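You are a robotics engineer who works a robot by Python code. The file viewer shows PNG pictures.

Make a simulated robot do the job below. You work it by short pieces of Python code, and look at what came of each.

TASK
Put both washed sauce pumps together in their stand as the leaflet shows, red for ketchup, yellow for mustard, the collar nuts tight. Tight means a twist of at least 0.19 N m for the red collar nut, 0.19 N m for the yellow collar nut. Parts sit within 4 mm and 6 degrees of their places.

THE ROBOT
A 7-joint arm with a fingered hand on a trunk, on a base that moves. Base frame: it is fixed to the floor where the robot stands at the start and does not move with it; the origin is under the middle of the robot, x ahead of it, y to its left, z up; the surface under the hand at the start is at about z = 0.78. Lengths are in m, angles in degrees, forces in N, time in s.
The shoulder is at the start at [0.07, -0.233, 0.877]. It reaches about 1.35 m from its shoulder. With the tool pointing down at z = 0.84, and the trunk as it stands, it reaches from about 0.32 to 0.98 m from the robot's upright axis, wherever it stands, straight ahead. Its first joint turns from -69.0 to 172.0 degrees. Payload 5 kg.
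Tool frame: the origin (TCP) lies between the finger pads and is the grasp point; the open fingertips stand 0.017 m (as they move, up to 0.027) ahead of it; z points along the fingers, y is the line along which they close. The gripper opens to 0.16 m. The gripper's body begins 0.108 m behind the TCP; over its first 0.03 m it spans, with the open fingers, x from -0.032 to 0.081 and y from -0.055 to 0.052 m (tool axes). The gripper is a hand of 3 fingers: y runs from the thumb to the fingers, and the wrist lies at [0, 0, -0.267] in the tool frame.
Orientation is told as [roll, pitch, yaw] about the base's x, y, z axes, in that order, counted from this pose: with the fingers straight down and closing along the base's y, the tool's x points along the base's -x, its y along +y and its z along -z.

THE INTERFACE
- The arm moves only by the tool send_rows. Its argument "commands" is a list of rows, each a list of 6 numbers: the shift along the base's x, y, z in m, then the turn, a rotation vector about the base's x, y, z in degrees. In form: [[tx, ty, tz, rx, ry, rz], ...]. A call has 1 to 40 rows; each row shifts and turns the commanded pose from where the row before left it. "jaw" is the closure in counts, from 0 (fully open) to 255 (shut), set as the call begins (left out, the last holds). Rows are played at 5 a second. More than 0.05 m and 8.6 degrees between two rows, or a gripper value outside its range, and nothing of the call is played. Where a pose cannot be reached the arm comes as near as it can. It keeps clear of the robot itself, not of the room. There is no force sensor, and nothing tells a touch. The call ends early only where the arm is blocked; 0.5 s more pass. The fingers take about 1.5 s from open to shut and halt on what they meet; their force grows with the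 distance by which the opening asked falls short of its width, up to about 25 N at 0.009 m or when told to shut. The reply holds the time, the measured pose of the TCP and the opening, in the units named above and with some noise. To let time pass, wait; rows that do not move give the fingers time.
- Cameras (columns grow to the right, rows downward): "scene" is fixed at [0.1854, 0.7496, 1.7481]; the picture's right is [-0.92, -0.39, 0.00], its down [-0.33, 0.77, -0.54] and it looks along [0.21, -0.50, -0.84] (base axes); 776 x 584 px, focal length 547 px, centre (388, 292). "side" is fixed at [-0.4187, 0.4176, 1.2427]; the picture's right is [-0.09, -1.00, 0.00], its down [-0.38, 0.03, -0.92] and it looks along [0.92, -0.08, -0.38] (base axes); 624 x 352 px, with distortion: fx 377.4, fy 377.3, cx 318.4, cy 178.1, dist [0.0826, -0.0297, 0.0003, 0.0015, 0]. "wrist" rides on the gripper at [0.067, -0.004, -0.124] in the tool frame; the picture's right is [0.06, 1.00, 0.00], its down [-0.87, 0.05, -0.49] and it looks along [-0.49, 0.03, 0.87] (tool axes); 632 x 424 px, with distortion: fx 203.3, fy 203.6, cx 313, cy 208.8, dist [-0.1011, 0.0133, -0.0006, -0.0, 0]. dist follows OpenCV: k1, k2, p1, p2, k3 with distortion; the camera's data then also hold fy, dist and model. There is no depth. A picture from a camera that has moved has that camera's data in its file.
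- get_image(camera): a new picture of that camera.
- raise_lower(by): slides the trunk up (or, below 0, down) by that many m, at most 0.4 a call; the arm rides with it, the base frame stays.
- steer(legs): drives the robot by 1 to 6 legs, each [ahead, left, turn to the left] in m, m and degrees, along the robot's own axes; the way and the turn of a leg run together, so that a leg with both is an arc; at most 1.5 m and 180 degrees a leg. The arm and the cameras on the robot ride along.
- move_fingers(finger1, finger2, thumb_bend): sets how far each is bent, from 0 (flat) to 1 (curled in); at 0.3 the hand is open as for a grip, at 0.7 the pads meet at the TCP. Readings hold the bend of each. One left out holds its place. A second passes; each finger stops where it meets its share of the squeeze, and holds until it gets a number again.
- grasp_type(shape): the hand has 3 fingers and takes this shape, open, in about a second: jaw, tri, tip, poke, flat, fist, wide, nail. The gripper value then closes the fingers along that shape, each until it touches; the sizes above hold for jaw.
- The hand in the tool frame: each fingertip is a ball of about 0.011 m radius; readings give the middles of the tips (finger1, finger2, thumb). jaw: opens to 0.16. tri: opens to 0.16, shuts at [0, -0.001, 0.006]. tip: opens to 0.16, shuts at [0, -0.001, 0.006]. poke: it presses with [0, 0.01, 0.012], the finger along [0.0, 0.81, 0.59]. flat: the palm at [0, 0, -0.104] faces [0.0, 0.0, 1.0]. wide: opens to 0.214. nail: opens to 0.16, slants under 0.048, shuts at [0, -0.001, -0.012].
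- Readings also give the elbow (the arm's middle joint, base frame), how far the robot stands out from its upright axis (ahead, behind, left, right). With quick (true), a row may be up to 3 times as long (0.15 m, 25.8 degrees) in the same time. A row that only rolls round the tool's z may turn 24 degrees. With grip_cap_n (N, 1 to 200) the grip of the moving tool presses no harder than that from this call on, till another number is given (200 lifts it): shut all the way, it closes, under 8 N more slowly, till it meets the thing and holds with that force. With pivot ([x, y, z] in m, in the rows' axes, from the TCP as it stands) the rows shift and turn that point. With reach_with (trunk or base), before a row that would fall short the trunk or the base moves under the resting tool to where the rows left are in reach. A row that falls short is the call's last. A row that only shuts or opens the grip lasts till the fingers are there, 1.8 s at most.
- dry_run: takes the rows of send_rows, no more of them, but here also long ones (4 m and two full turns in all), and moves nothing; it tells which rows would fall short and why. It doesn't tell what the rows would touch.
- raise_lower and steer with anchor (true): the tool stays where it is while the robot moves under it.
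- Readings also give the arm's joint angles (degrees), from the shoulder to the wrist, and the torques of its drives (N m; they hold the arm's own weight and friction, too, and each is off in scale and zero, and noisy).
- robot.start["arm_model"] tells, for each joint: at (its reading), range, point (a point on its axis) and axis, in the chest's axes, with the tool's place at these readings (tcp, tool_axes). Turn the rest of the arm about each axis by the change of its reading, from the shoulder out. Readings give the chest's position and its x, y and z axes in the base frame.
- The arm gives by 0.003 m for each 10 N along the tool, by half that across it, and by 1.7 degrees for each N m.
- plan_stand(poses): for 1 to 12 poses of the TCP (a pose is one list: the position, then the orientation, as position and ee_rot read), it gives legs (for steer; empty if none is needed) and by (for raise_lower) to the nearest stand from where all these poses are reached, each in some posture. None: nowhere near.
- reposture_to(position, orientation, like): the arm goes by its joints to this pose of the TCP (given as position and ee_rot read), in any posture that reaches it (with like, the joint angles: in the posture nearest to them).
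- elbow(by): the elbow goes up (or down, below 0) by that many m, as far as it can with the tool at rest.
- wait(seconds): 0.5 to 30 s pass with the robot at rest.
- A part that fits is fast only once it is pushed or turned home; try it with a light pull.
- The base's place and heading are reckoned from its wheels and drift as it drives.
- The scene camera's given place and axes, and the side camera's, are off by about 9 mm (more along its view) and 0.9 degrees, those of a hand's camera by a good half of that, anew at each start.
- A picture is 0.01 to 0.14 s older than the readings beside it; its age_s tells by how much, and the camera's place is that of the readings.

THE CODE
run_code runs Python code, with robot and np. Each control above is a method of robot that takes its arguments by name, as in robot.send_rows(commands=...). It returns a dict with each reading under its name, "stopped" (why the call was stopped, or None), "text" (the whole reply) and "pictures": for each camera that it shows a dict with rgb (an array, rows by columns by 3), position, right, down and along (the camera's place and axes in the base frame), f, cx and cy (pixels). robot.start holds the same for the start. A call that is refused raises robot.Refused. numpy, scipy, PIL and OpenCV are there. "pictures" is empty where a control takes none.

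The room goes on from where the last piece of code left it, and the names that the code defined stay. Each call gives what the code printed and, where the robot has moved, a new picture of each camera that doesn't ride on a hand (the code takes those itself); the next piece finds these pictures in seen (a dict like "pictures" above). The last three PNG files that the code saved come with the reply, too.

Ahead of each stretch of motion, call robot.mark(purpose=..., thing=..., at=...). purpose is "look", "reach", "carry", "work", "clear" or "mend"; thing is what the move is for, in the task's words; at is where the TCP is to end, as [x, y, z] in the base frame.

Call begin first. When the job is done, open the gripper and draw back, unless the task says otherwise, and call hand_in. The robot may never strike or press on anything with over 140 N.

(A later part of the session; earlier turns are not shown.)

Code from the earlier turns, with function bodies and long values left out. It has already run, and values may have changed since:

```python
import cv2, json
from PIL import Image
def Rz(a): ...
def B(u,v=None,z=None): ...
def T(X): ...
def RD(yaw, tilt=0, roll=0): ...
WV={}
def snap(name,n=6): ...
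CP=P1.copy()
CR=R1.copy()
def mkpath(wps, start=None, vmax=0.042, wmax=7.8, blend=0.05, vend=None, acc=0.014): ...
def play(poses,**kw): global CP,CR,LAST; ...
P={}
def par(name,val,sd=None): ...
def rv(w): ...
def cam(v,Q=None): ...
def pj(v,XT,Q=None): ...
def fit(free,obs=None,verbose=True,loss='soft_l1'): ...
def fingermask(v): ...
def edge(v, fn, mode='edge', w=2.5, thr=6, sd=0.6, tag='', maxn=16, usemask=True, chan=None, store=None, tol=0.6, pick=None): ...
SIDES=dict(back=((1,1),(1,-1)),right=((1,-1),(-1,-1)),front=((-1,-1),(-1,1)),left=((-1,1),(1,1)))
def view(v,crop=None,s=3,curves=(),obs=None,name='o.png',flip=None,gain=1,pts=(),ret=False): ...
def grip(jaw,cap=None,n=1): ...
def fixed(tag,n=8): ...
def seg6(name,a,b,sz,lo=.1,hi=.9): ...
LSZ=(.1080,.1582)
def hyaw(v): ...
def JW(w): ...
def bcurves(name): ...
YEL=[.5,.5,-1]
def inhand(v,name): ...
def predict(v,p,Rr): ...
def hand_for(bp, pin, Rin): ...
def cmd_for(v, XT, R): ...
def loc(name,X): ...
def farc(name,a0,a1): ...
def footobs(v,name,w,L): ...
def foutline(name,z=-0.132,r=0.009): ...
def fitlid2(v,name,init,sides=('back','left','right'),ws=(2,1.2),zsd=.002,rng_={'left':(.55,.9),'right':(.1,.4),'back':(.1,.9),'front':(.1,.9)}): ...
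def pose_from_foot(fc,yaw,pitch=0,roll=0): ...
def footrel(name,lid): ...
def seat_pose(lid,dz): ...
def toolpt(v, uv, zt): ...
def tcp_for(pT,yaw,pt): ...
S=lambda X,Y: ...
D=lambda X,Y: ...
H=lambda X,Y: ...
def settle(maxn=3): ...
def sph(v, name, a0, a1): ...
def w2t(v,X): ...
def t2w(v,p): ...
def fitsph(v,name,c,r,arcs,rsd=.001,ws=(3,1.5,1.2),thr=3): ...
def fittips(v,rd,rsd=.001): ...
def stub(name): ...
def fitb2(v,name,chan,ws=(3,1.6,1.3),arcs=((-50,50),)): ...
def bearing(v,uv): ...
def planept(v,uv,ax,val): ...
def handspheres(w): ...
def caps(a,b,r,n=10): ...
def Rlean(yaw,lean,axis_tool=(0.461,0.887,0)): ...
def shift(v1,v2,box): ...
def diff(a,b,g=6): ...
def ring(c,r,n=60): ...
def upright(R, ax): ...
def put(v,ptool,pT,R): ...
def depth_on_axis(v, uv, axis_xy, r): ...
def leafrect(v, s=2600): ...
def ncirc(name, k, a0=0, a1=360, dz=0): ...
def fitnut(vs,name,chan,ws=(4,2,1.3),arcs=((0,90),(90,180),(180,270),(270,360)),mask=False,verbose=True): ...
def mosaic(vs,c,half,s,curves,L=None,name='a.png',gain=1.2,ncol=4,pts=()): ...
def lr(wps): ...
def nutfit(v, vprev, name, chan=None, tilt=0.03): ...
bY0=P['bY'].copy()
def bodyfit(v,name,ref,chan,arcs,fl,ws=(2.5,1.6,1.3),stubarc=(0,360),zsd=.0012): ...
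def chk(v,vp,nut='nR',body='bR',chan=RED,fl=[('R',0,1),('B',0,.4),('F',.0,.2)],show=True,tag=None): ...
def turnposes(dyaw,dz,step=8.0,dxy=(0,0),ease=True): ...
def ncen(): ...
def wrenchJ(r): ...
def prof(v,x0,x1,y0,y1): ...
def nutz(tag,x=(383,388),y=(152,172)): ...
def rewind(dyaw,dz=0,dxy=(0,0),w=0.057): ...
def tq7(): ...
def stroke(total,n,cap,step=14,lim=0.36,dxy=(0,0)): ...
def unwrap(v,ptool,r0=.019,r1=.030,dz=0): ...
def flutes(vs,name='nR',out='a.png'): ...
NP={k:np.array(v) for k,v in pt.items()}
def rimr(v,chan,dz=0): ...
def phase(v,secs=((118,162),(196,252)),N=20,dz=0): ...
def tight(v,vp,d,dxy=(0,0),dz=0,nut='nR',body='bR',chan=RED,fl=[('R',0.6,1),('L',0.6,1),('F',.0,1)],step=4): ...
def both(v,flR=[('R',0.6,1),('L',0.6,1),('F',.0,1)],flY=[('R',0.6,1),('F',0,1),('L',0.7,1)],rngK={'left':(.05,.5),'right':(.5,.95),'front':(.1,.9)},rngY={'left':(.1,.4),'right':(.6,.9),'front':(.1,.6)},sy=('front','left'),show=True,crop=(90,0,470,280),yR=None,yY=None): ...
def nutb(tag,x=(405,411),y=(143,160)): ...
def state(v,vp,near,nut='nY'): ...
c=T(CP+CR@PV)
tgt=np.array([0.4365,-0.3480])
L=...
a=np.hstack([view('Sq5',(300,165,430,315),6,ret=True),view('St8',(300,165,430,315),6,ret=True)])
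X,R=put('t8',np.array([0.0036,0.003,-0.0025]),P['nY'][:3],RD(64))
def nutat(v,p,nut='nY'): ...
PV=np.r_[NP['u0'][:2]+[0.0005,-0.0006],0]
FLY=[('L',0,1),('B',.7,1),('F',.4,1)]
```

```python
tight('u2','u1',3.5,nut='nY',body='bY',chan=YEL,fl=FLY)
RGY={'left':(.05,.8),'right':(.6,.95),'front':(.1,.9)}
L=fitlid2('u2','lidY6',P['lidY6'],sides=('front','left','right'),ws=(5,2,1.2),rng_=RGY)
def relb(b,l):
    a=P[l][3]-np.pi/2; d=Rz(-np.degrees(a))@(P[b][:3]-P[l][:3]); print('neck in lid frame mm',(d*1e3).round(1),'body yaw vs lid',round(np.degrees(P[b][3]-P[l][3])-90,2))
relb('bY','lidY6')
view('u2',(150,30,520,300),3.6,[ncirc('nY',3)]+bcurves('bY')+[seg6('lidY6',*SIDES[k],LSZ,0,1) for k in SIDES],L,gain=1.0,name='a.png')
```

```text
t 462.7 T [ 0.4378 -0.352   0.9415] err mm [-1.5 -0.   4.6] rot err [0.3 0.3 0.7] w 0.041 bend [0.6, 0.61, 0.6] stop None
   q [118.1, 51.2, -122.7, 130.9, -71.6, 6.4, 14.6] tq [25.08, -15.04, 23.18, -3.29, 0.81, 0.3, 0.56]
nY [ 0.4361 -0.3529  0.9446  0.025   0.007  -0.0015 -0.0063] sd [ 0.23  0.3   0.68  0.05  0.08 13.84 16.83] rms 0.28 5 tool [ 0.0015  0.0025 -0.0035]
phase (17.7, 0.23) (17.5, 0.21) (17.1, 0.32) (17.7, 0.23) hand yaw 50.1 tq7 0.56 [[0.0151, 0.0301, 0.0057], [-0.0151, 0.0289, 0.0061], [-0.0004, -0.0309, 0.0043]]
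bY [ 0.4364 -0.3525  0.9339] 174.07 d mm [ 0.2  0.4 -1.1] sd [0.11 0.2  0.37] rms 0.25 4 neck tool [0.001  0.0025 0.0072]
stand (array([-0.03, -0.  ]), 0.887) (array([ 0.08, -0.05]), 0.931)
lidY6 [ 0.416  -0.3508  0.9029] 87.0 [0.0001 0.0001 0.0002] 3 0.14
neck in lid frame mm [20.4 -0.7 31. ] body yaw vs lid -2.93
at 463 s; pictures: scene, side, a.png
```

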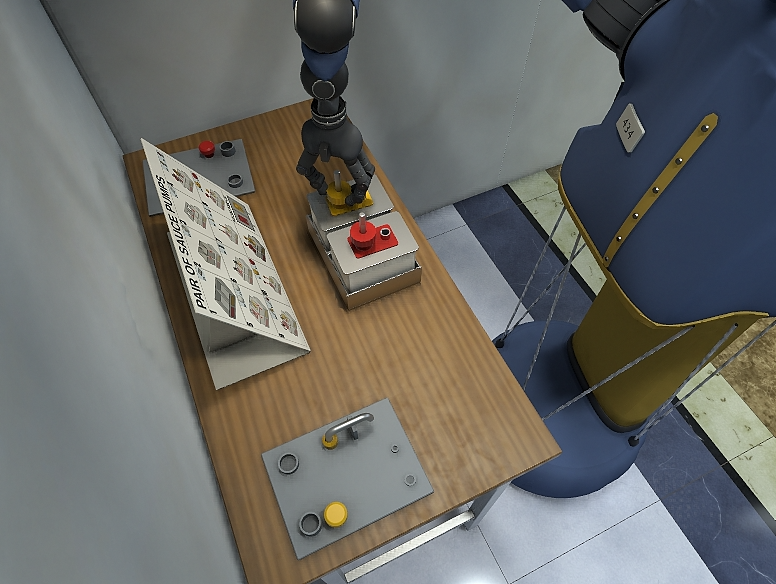

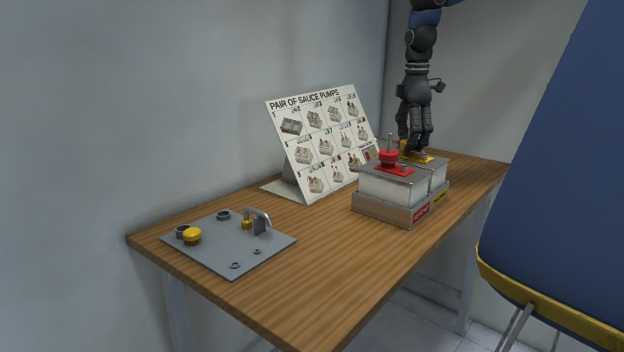

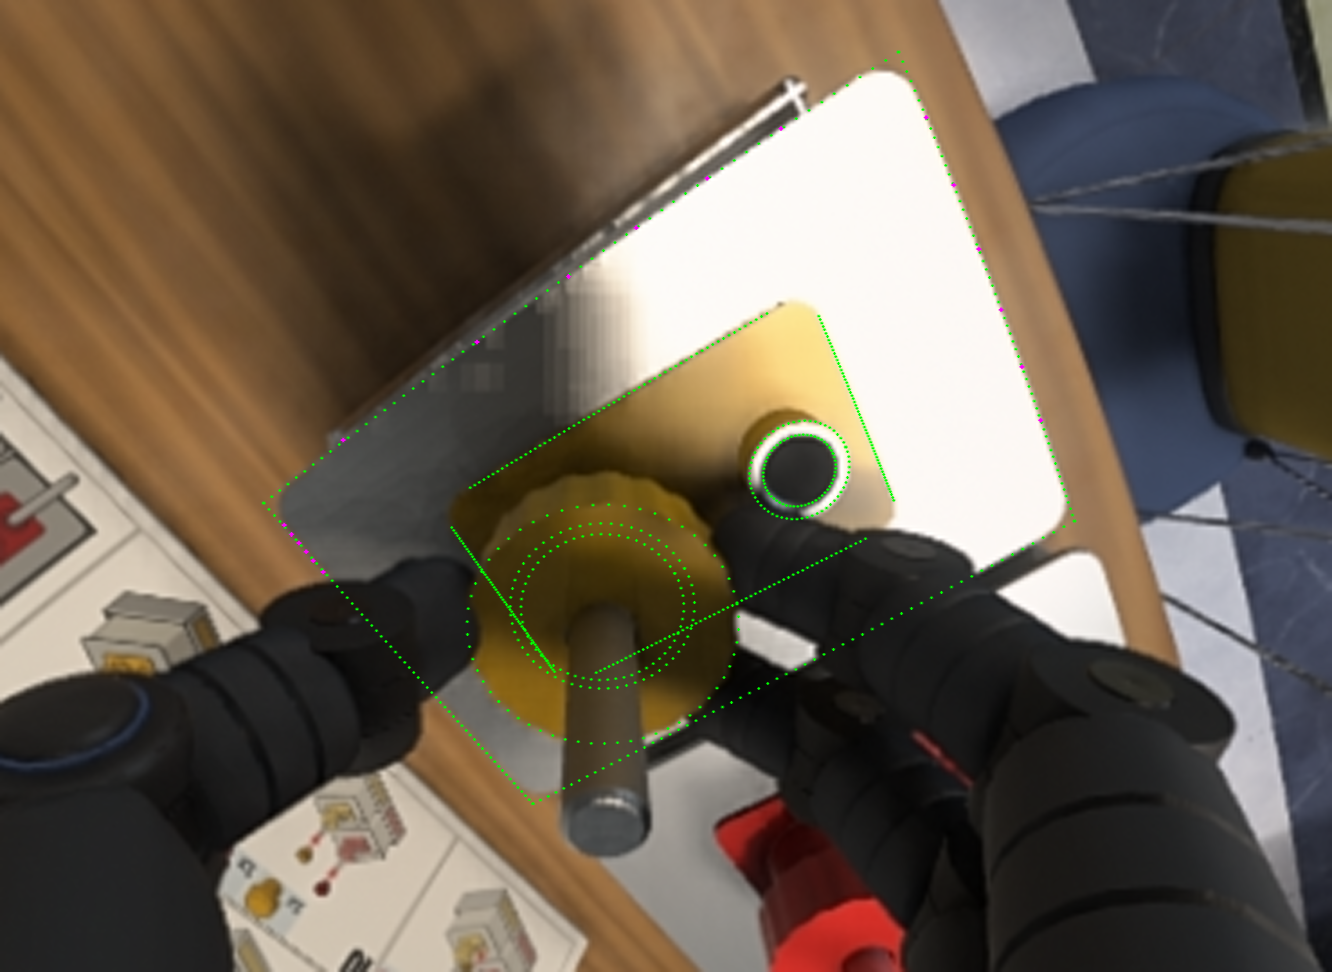

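```python
play(turnposes(5.3,0.0005,step=2.7,dxy=(-0.0008,0.002),ease=False))
snap('u3'); nutfit('u3','u2','nY'); NP['u3']=w2t('u3',P['nY'][:3]); print(phase('u3'),phase('u3',secs=((-40,40),)),hyaw('u3'))
L=bodyfit('u3','bY',np.r_[P['nY'][:2],0.934,P['bY'][3]+0.055],YEL,[],FLY,ws=(4,2,1.3))
L+=fitlid2('u3','lidY6',P['lidY6'],sides=('front','left','right'),ws=(5,2,1.2),rng_=RGY); relb('bY','lidY6')
view('u3',(150,30,520,300),3.6,[ncirc('nY',3)]+bcurves('bY')+[seg6('lidY6',*SIDES[k],LSZ,0,1) for k in SIDES],L,gain=1.0,name='a.png')
```

```text
t 463.3 T [ 0.4392 -0.3503  0.9407] err mm [ 0.7 -0.6  3.3] rot err [ 0.2 -0.1 -0. ] w 0.0408 bend [0.6, 0.61, 0.6] stop None
   q [118.0, 51.0, -122.5, 131.2, -71.6, 6.1, 10.5] tq [24.94, -16.24, 22.62, -1.5, 0.76, 0.35, 0.3]
nY [ 0.4367 -0.3502  0.9444  0.025   0.007  -0.0042  0.0031] sd [ 0.21  0.29  0.65  0.05  0.08 14.23 15.24] rms 0.24 5 tool [ 0.0015  0.0023 -0.0035]
(1.4, 0.28) (16.7, 0.09) 54.63270530166983
bY [ 0.4369 -0.3497  0.9335] 176.67 d mm [ 0.1  0.5 -0.5] sd [0.12 0.21 0.4 ] rms 0.23 4 neck tool [0.001  0.0025 0.0073]
lidY6 [ 0.4164 -0.3501  0.9025] 87.39 [0.0001 0.0001 0.0002] 3 0.08
neck in lid frame mm [20.5  1.3 31. ] body yaw vs lid -0.72
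at 463 s; pictures: scene, side, a.png
```

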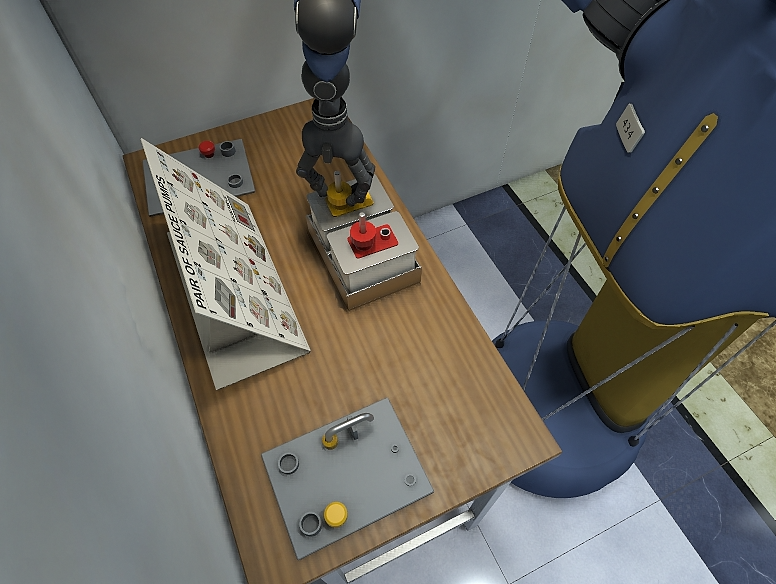

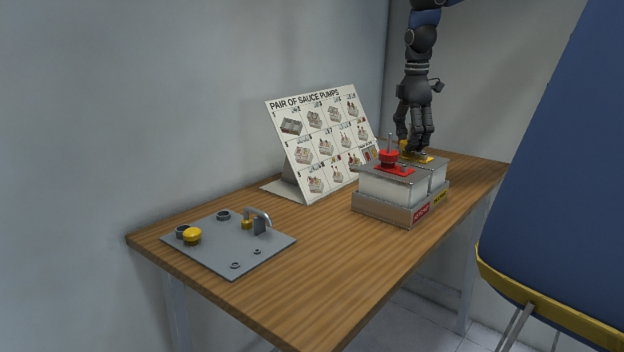

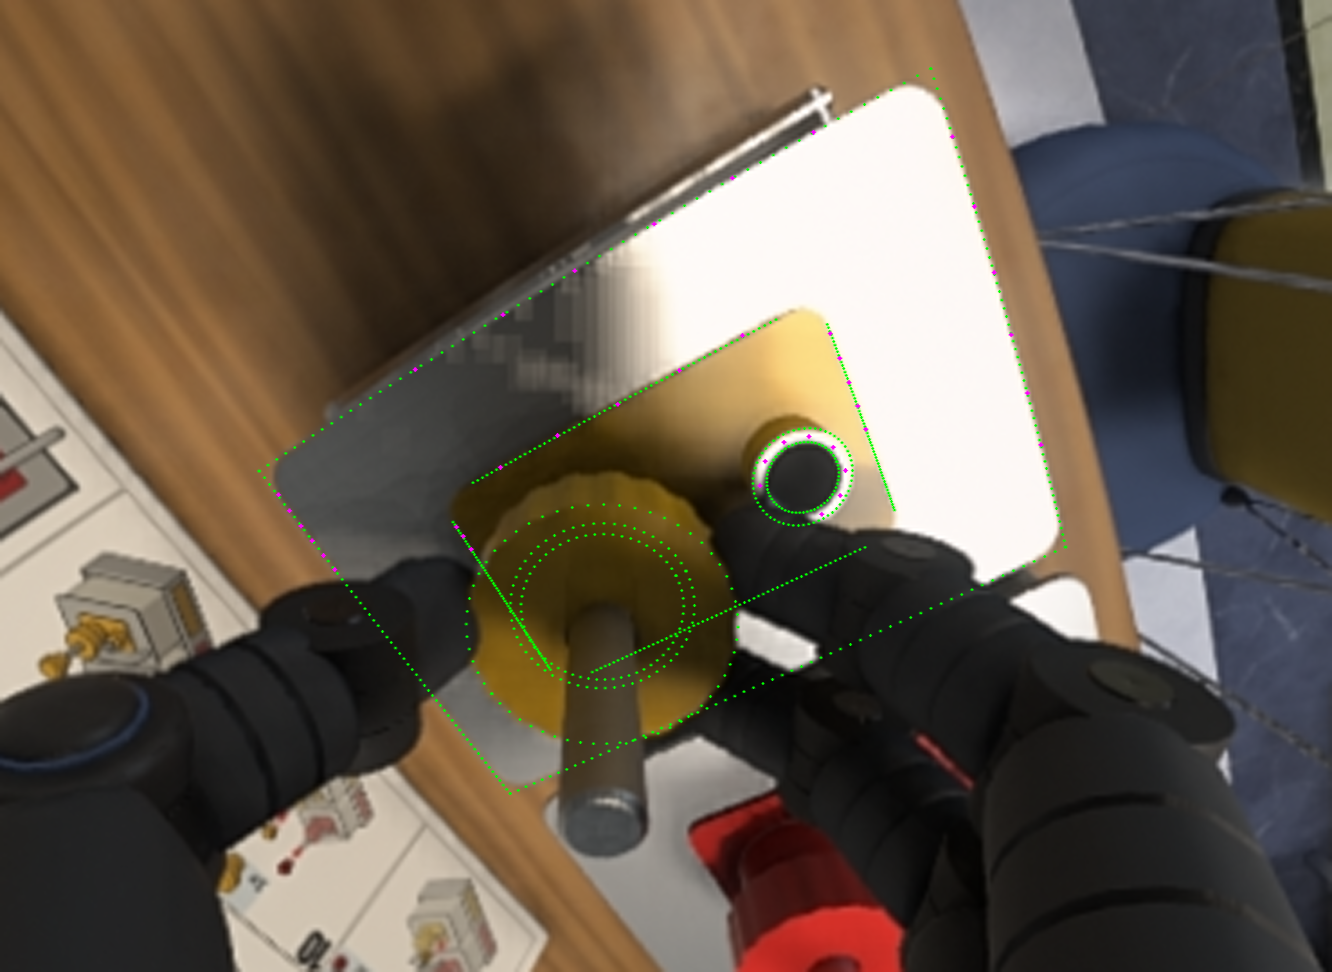

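```python
bY1=P['bY'].copy(); nY1=P['nY'].copy()
sR=np.array([0.685,-0.6236,0.806]); sY=np.array([0.6435,0.063,0.806])
def cands(p,n=12,zmax=1.0):
    out=[]
    for v in WV:
        if WV[v]['f']>300: continue
        c=cam(v); d=B(p)-np.array(c['position']); 
        if d@np.array(c['along'])<0.55*np.linalg.norm(d): continue
        q=pj(v,p).ravel()
        if not(30<q[0]<600 and 25<q[1]<400): continue
        if fingermask(v)[int(q[1]),int(q[0])]: continue
        out.append((round(float(np.linalg.norm(d)),3),v))
    return sorted(out)[:n]
cR=cands(sR,40); cY=cands(sY,40); print(cR); print(cY)
mosaic([v for d,v in cR[:24:2]],sR+[0.03,0,0.02],55,3.6,[ring(sR,.0135,24)],name='a.png',gain=1.4)
mosaic([v for d,v in cY[:36:3]],sY+[-0.03,0,0.02],55,3.6,[ring(sY,.0135,24)],name='b.png',gain=1.4)
```

```text
[(0.193, 'i3'), (0.215, 'i0'), (0.236, 'n5'), (0.265, 'n4'), (0.272, 'g0'), (0.312, 'f6'), (0.36, 'a4'), (0.36, 'a5'), (0.373, 'a2'), (0.396, 'e7'), (0.409, 'a3'), (0.465, 't3'), (0.465, 't7'), (0.466, 't5'), (0.47, 't1'), (0.486, 't0'), (0.498, 'k6'), (0.499, 'k7'), (0.499, 's9'), (0.502, 'k5'), (0.514, 's8'), (0.561, 'r7'), (0.561, 'r8'), (0.563, 'm5'), (0.563, 'm6'), (0.563, 'r2'), (0.563, 'r6'), (0.564, 'i4'), (0.564, 'i5'), (0.564, 'r4'), (0.569, 'q8'), (0.57, 'o2'), (0.57, 'o3'), (0.581, 'q7'), (0.583, 'm4'), (0.584, 'o1'), (0.584, 'r3'), (0.586, 'r5'), (0.588, 'r0'), (0.598, 'm3')]
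[(0.13, 'j1'), (0.13, 'j4'), (0.13, 'j5'), (0.131, 'j2'), (0.139, 'j6'), (0.142, 'j3'), (0.153, 's6'), (0.153, 's7'), (0.185, 'j0'), (0.191, 'o6'), (0.191, 'o7'), (0.191, 's5'), (0.192, 'o5'), (0.206, 'o8'), (0.211, 'm8'), (0.211, 'm9'), (0.229, 'o4'), (0.243, 'm7'), (0.311, 'h0'), (0.339, 'b4'), (0.34, 'b3'), (0.349, 'b5'), (0.368, 'b2'), (0.447, 'q9'), (0.464, 's3'), (0.466, 's4'), (0.469, 's2'), (0.476, 'r9'), (0.567, 'j7'), (0.567, 'j8'), (0.572, 'n2'), (0.572, 'n3'), (0.581, 't8'), (0.581, 'w0'), (0.582, 'p1'), (0.583, 'p2'), (0.583, 'q0'), (0.586, 'u3'), (0.588, 'u0'), (0.588, 'u1')]
at 463 s; pictures: a.png, b.png
```

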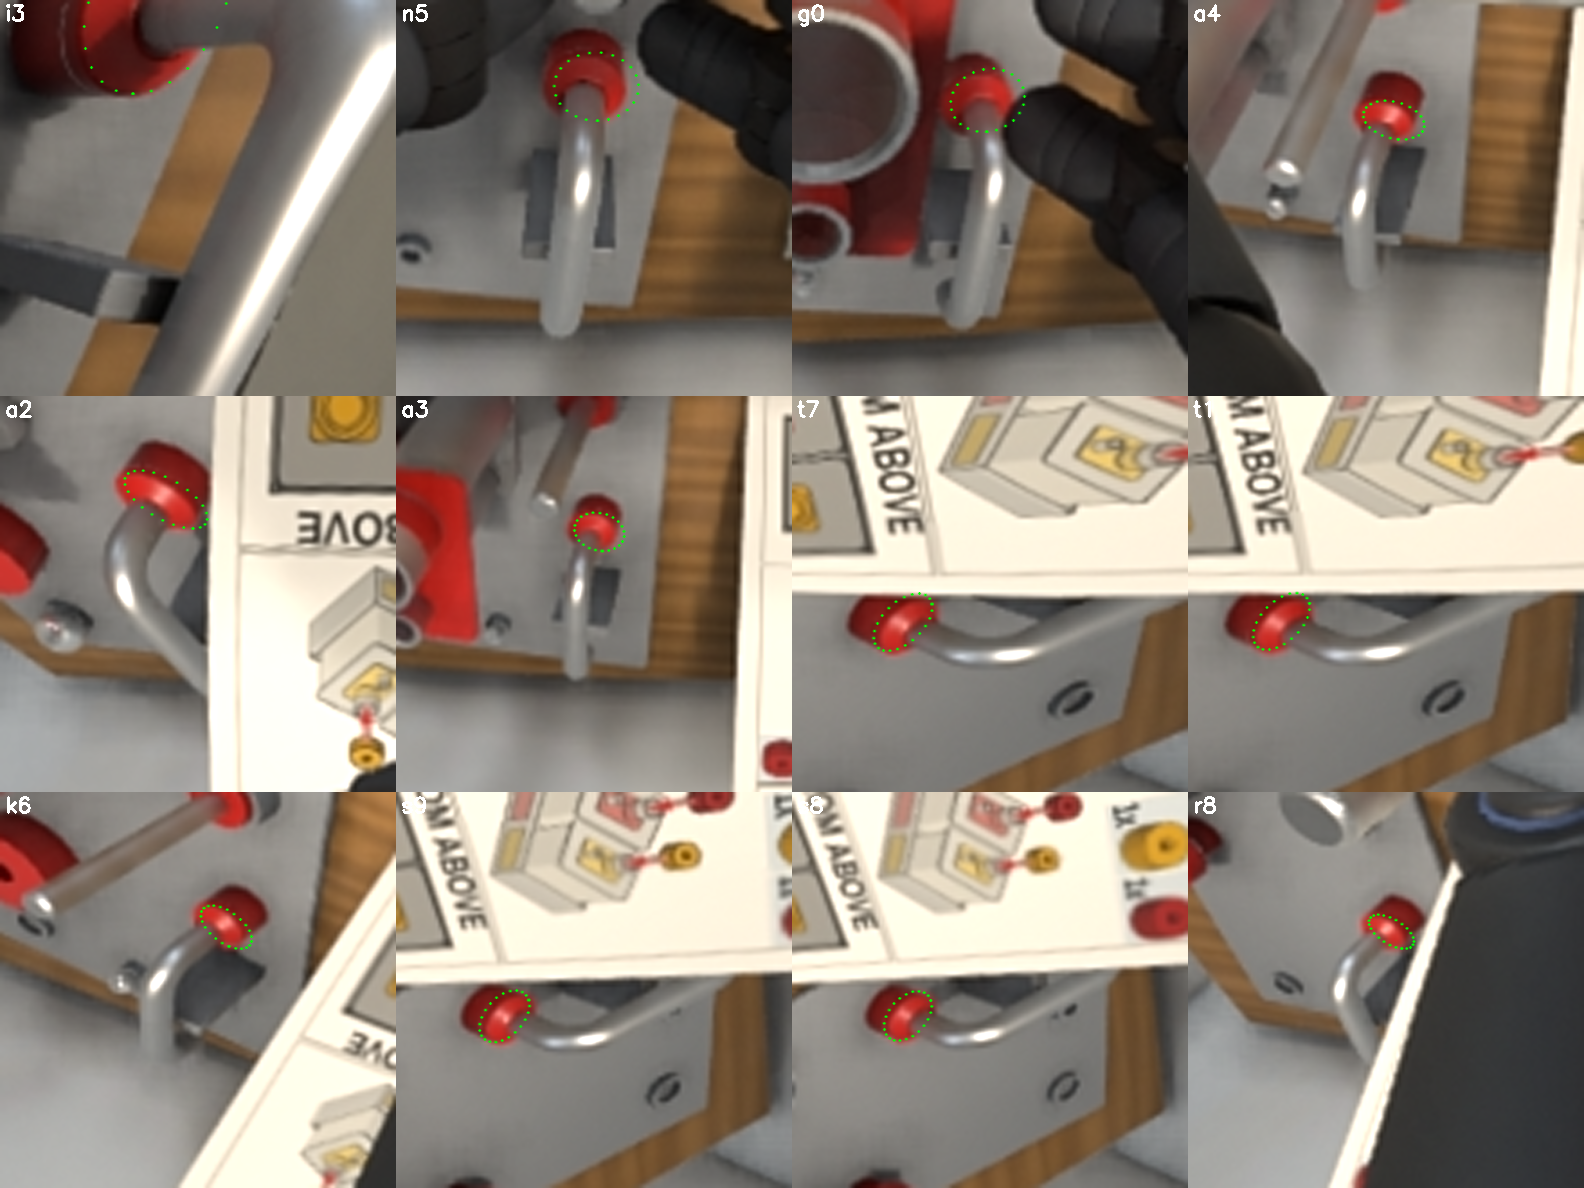

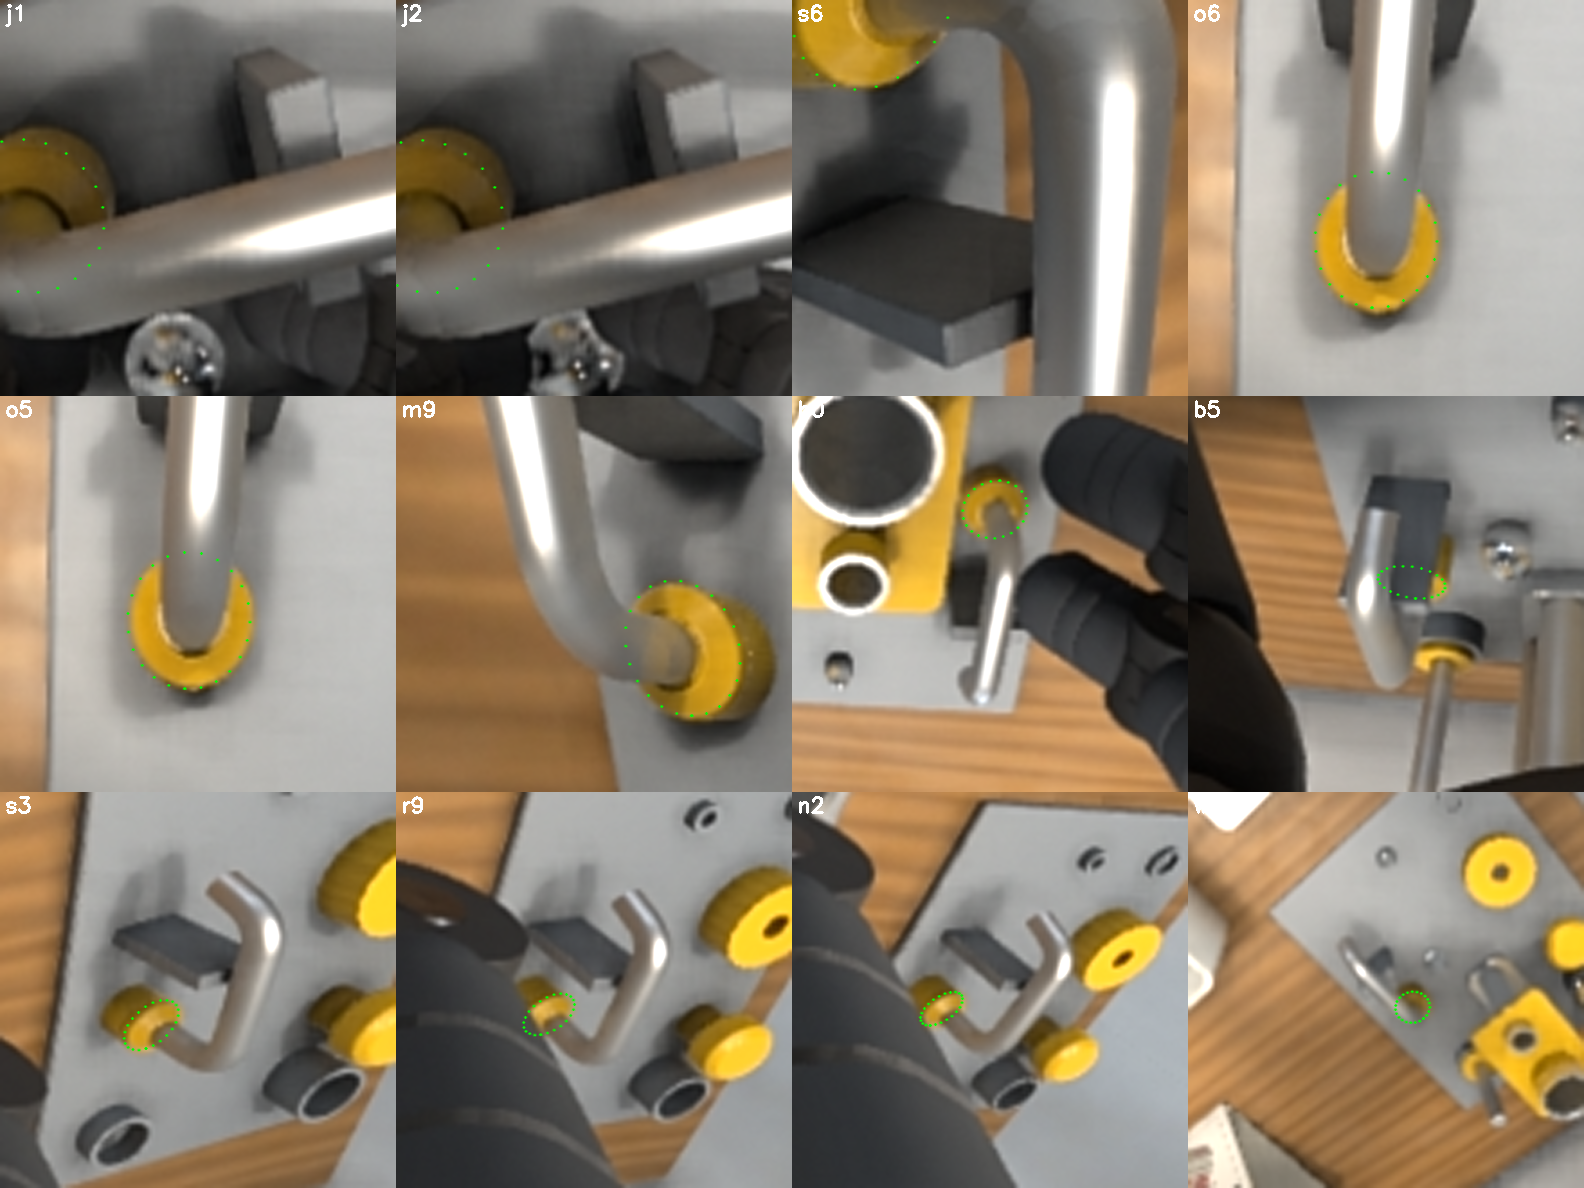

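```python
# spout model: P[name]=[u,v,z(bottom),yaw,tilt_u,tilt_v]; P['sd']=[rs,h1,r2,h2,rt,zc,L,slope]
def sframe(Q,name):
    q=Q[name]; return q[:3], rv(np.array([-q[5],q[4],0.]))@Rz(np.degrees(q[3]))
def sring(name,k,a0=0,a1=360):
    def f(Q,t):
        o,R=sframe(Q,name); d=Q['sd']; r,h={'b':(d[0],0),'s':(d[0],d[1]),'t':(d[2],d[3])}[k]; a=np.radians(a0+(a1-a0)*t)
        return o+np.c_[r*np.cos(a),r*np.sin(a),h+0*a]@R.T
    return f
def ssil(v,name,part,sg,t0=0,t1=1):
    co=T(cam(v)['position'])
    def f(Q,t):
        o,R=sframe(Q,name); d=Q['sd']; t=t0+(t1-t0)*t
        if part=='sock': a,b,r=np.array([0,0,0.]),np.array([0,0,d[1]]),d[0]
        elif part=='up': a,b,r=np.array([0,0,d[3]+.001]),np.array([0,0,d[5]-.016]),d[4]
        else: a,b,r=np.array([.016,0,d[5]+d[7]*(.016-.035)]),np.array([.056,0,d[5]+d[7]*(.056-.035)]),d[4]
        a=o+R@a; b=o+R@b; e=(b-a)/np.linalg.norm(b-a); w=co-a; w=w-e*(w@e); D=np.linalg.norm(w); w/=D; n=np.cross(e,w)
        return a+t[:,None]*(b-a)+r*(r/D*w+sg*np.sqrt(1-r*r/D/D)*n)
    return f
par('sd',[.0135,.0145,.0075,.0195,.0062,.051,.067,0.],[.001,.003,.002,.003,.0006,.004,1e-4,.1])
par('sY',[0.6432,0.063,0.7893,np.pi-0.025,0,0],[.003,.003,.0004,.03,.01,.01])
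par('sR',[0.684,-0.626,0.7893,np.radians(-8.2),0,0],[.003,.003,.0004,.03,.01,.01])
def scurves(v,name): return [sring(name,k) for k in 'bst']+[ssil(v,name,p,s) for p in ('sock','up','run') for s in (1,-1)]
def smos(vs,name,half=60,s=5,L=None,out='a.png',gain=1.5,off=(.012,0,.02),ncol=3,cur=True):
    ims=[]
    for v in vs:
        o,R=sframe(P,name); q=pj(v,o+R@np.array(off)).ravel(); H_,W_=WV[v]['rgb'].shape[:2]
        dist=np.linalg.norm(o-T(cam(v)['position'])); hf=int(np.clip(half*WV[v]['f']/203*0.15/dist,14,100))
        x0=int(np.clip(q[0]-hf,0,W_-2*hf)); y0=int(np.clip(q[1]-hf,0,H_-2*hf))
        im=view(v,(x0,y0,x0+2*hf,y0+2*hf),s*half/hf,scurves(v,name) if cur else [],obs=L,ret=True,gain=gain); im=cv2.resize(im,(int(2*half*s),)*2); cv2.putText(im,v,(5,20),0,.7,(255,255,255),2); ims.append(im)
    ncol=min(ncol,len(ims))
    while len(ims)%ncol: ims.append(np.zeros_like(ims[0]))
    Image.fromarray(np.vstack([np.hstack(ims[i:i+ncol]) for i in range(0,len(ims),ncol)])).save(out)
smos(['m9','s6','s5','o6','j0','Ds8'],'sY',half=55)
smos(['i3','n5','n4','q2','a2','k6'],'sR',half=55,out='b.png')
```

```text
at 463 s; pictures: a.png, b.png
```

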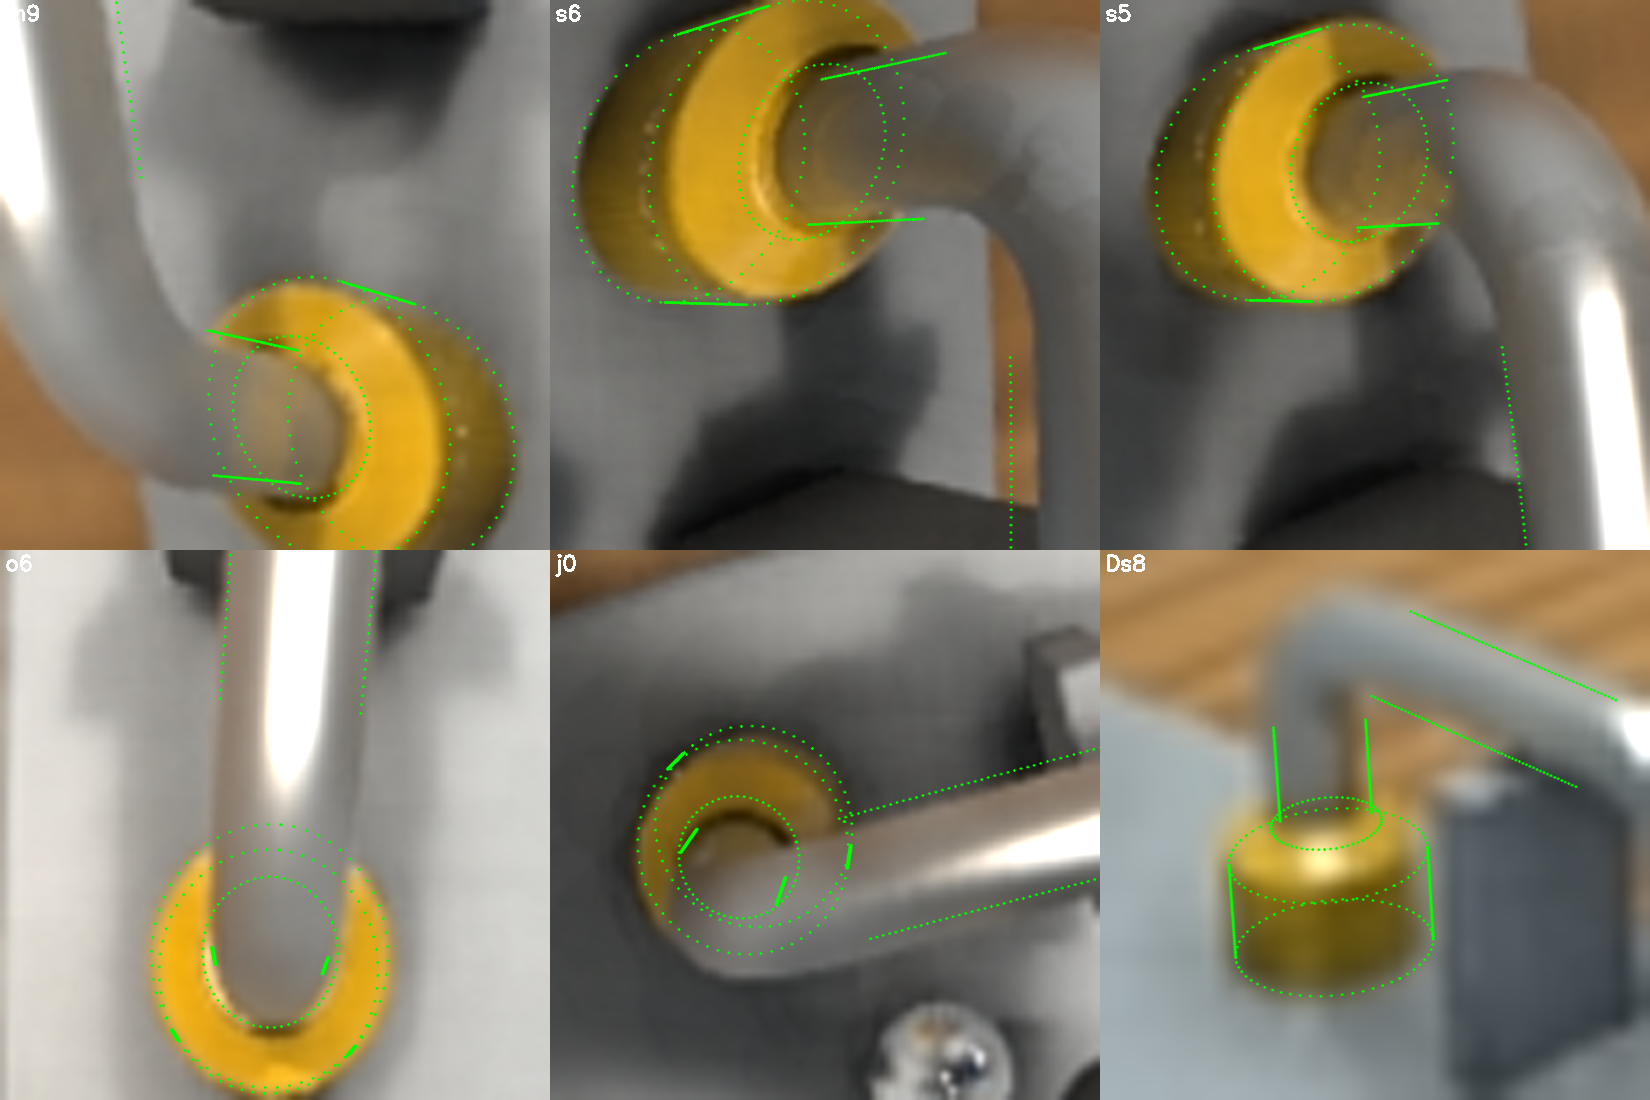

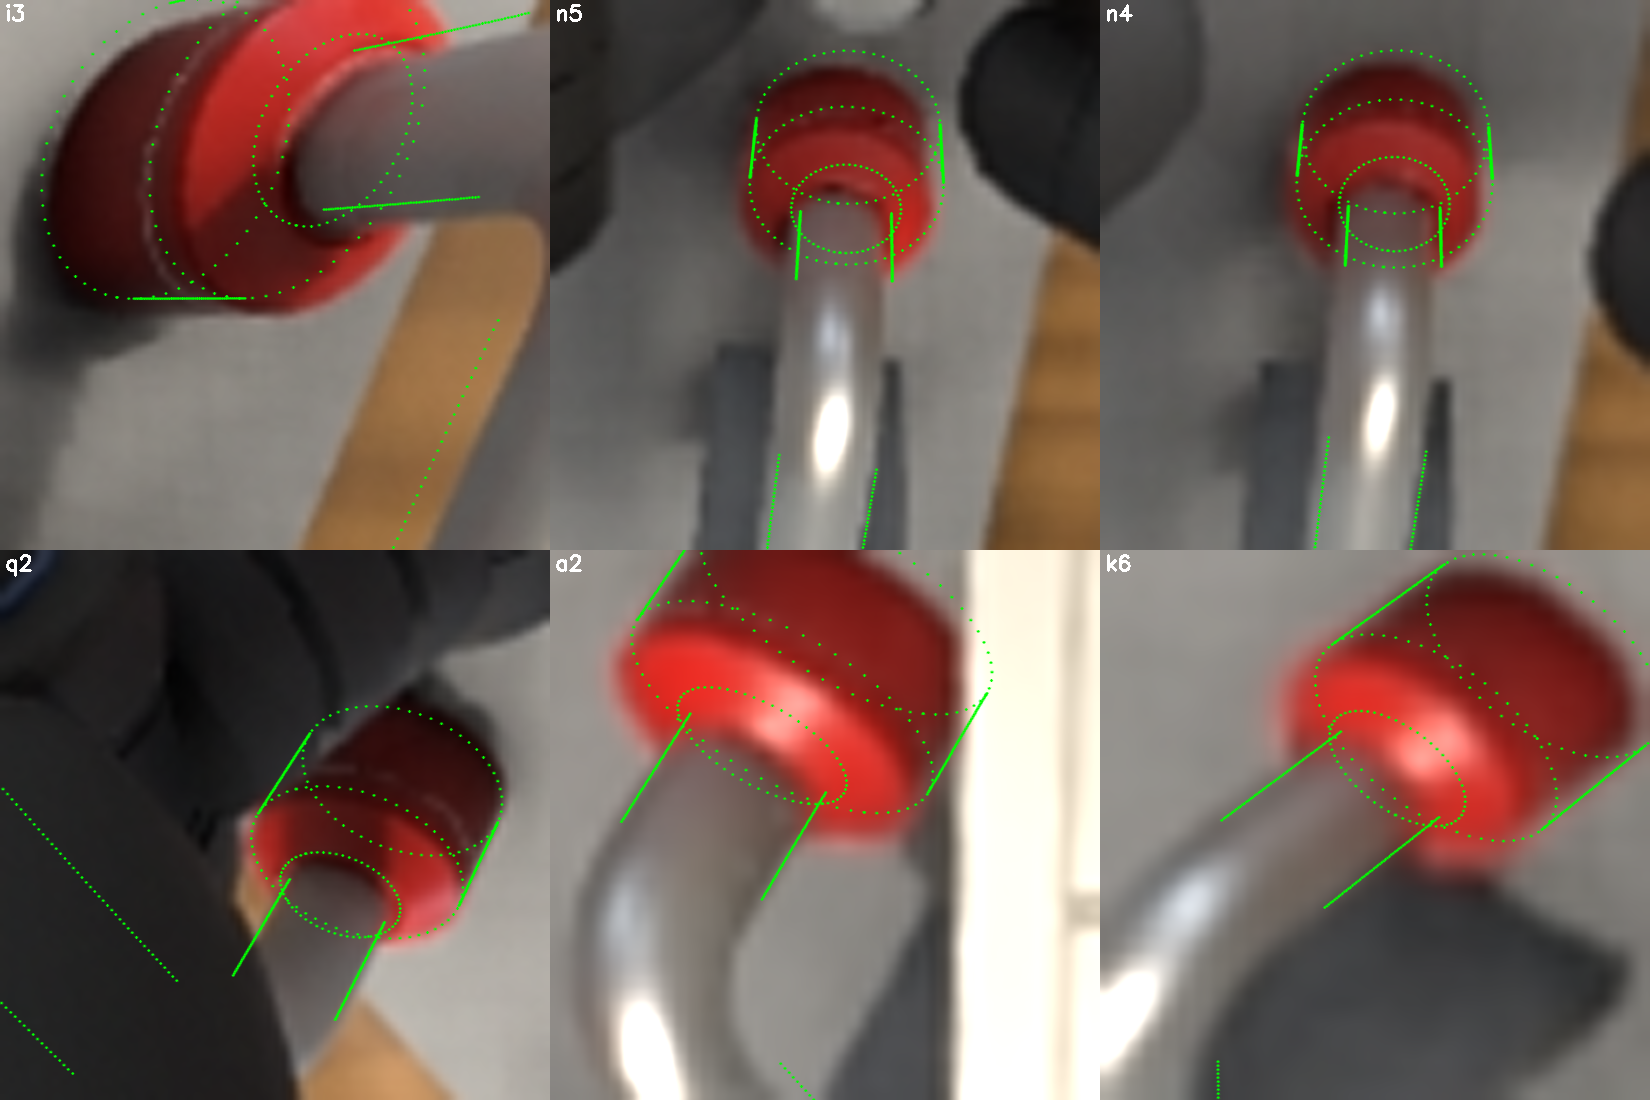

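```python
def sobs(v,name,w,L,parts='b s sock up run',far=False):
    o,R=sframe(P,name); c=R.T@(T(cam(v)['position'])-o); a=np.degrees(np.arctan2(c[1],c[0])); k=dict(w=w,store=L,usemask=False,sd=.4,thr=3.5,maxn=6)
    parts=parts.split()
    if 'b' in parts: edge(v,sring(name,'b',a-55,a+55),**k)
    if 's' in parts: edge(v,sring(name,'s',a-70,a+70),**k)
    if 'S' in parts:
        edge(v,sring(name,'s',a+75,a+125),**k); edge(v,sring(name,'s',a-125,a-75),**k)
    for p in ('sock','up','run'):
        if p in parts:
            for sg in (1,-1): edge(v,ssil(v,name,p,sg),**k)
P['sd'][[1,3,4,5]]=[.0165,.021,.0065,.053]
P['sR'][:2]=[0.6857,-0.6272]
VS={'sY':{'m9':'b s S run up','s6':'b s S run','s5':'b s S run','o6':'S run','j0':'run','Ds8':'b sock up run'},'sR':{'i3':'b s run','n5':'b s S up run','n4':'b s S up run','q2':'b s','a2':'s up'}}
keep={k:P[k].copy() for k in P if k.startswith('n_')}
fr=[]
for nm in VS:
    for v in VS[nm]:
        if 'n_'+v not in P: par('n_'+v,np.zeros(6),[.0008]*3+[.002]*3); fr.append('n_'+v)
for w in (3,2,1.3):
    L=[]
    for nm in VS:
        for v,pp in VS[nm].items(): sobs(v,nm,w if v[0]!='D' else min(w,1.5),L,pp)
    SD,pr=fit(['sd','sY','sR']+fr,L,loss='cauchy',verbose=w<1.5)
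for k in ('sd','sY','sR'): print(k,P[k].round(4),SD[k].round(4))
print(np.degrees(P['sY'][3:]),np.degrees(P['sR'][3:]))
smos(['m9','s6','s5','o6','j0','Ds8'],'sY',half=70,s=3.8,L=L,off=(.02,0,.025))
smos(['i3','n5','n4','q2','a2','k6'],'sR',half=70,s=3.8,out='b.png',L=L,off=(.02,0,.025))
```

```text
rms px {'m9': 0.17, 's6': 0.22, 's5': 0.15, 'o6': 0.26, 'j0': 0.08, 'Ds8': 0.16, 'i3': 0.47, 'n5': 0.19, 'n4': 0.23, 'q2': 0.3, 'a2': 0.12}
sd [0.0134 0.0173 0.0075 0.0195 0.0064 0.0527 0.067  0.0052] [0.0001 0.0002 0.002  0.003  0.     0.0003 0.0001 0.0076]
sY [0.6439 0.0636 0.7895 3.1307 0.0091 0.0033] [0.0005 0.0004 0.0004 0.0047 0.0055 0.0041]
sR [ 0.6856 -0.6281  0.7894 -0.1377 -0.0107  0.0025] [0.0003 0.0004 0.0003 0.0065 0.0065 0.0061]
[179.373    0.5198   0.1878] [-7.8897 -0.6134  0.1427]
at 463 s; pictures: a.png, b.png
```

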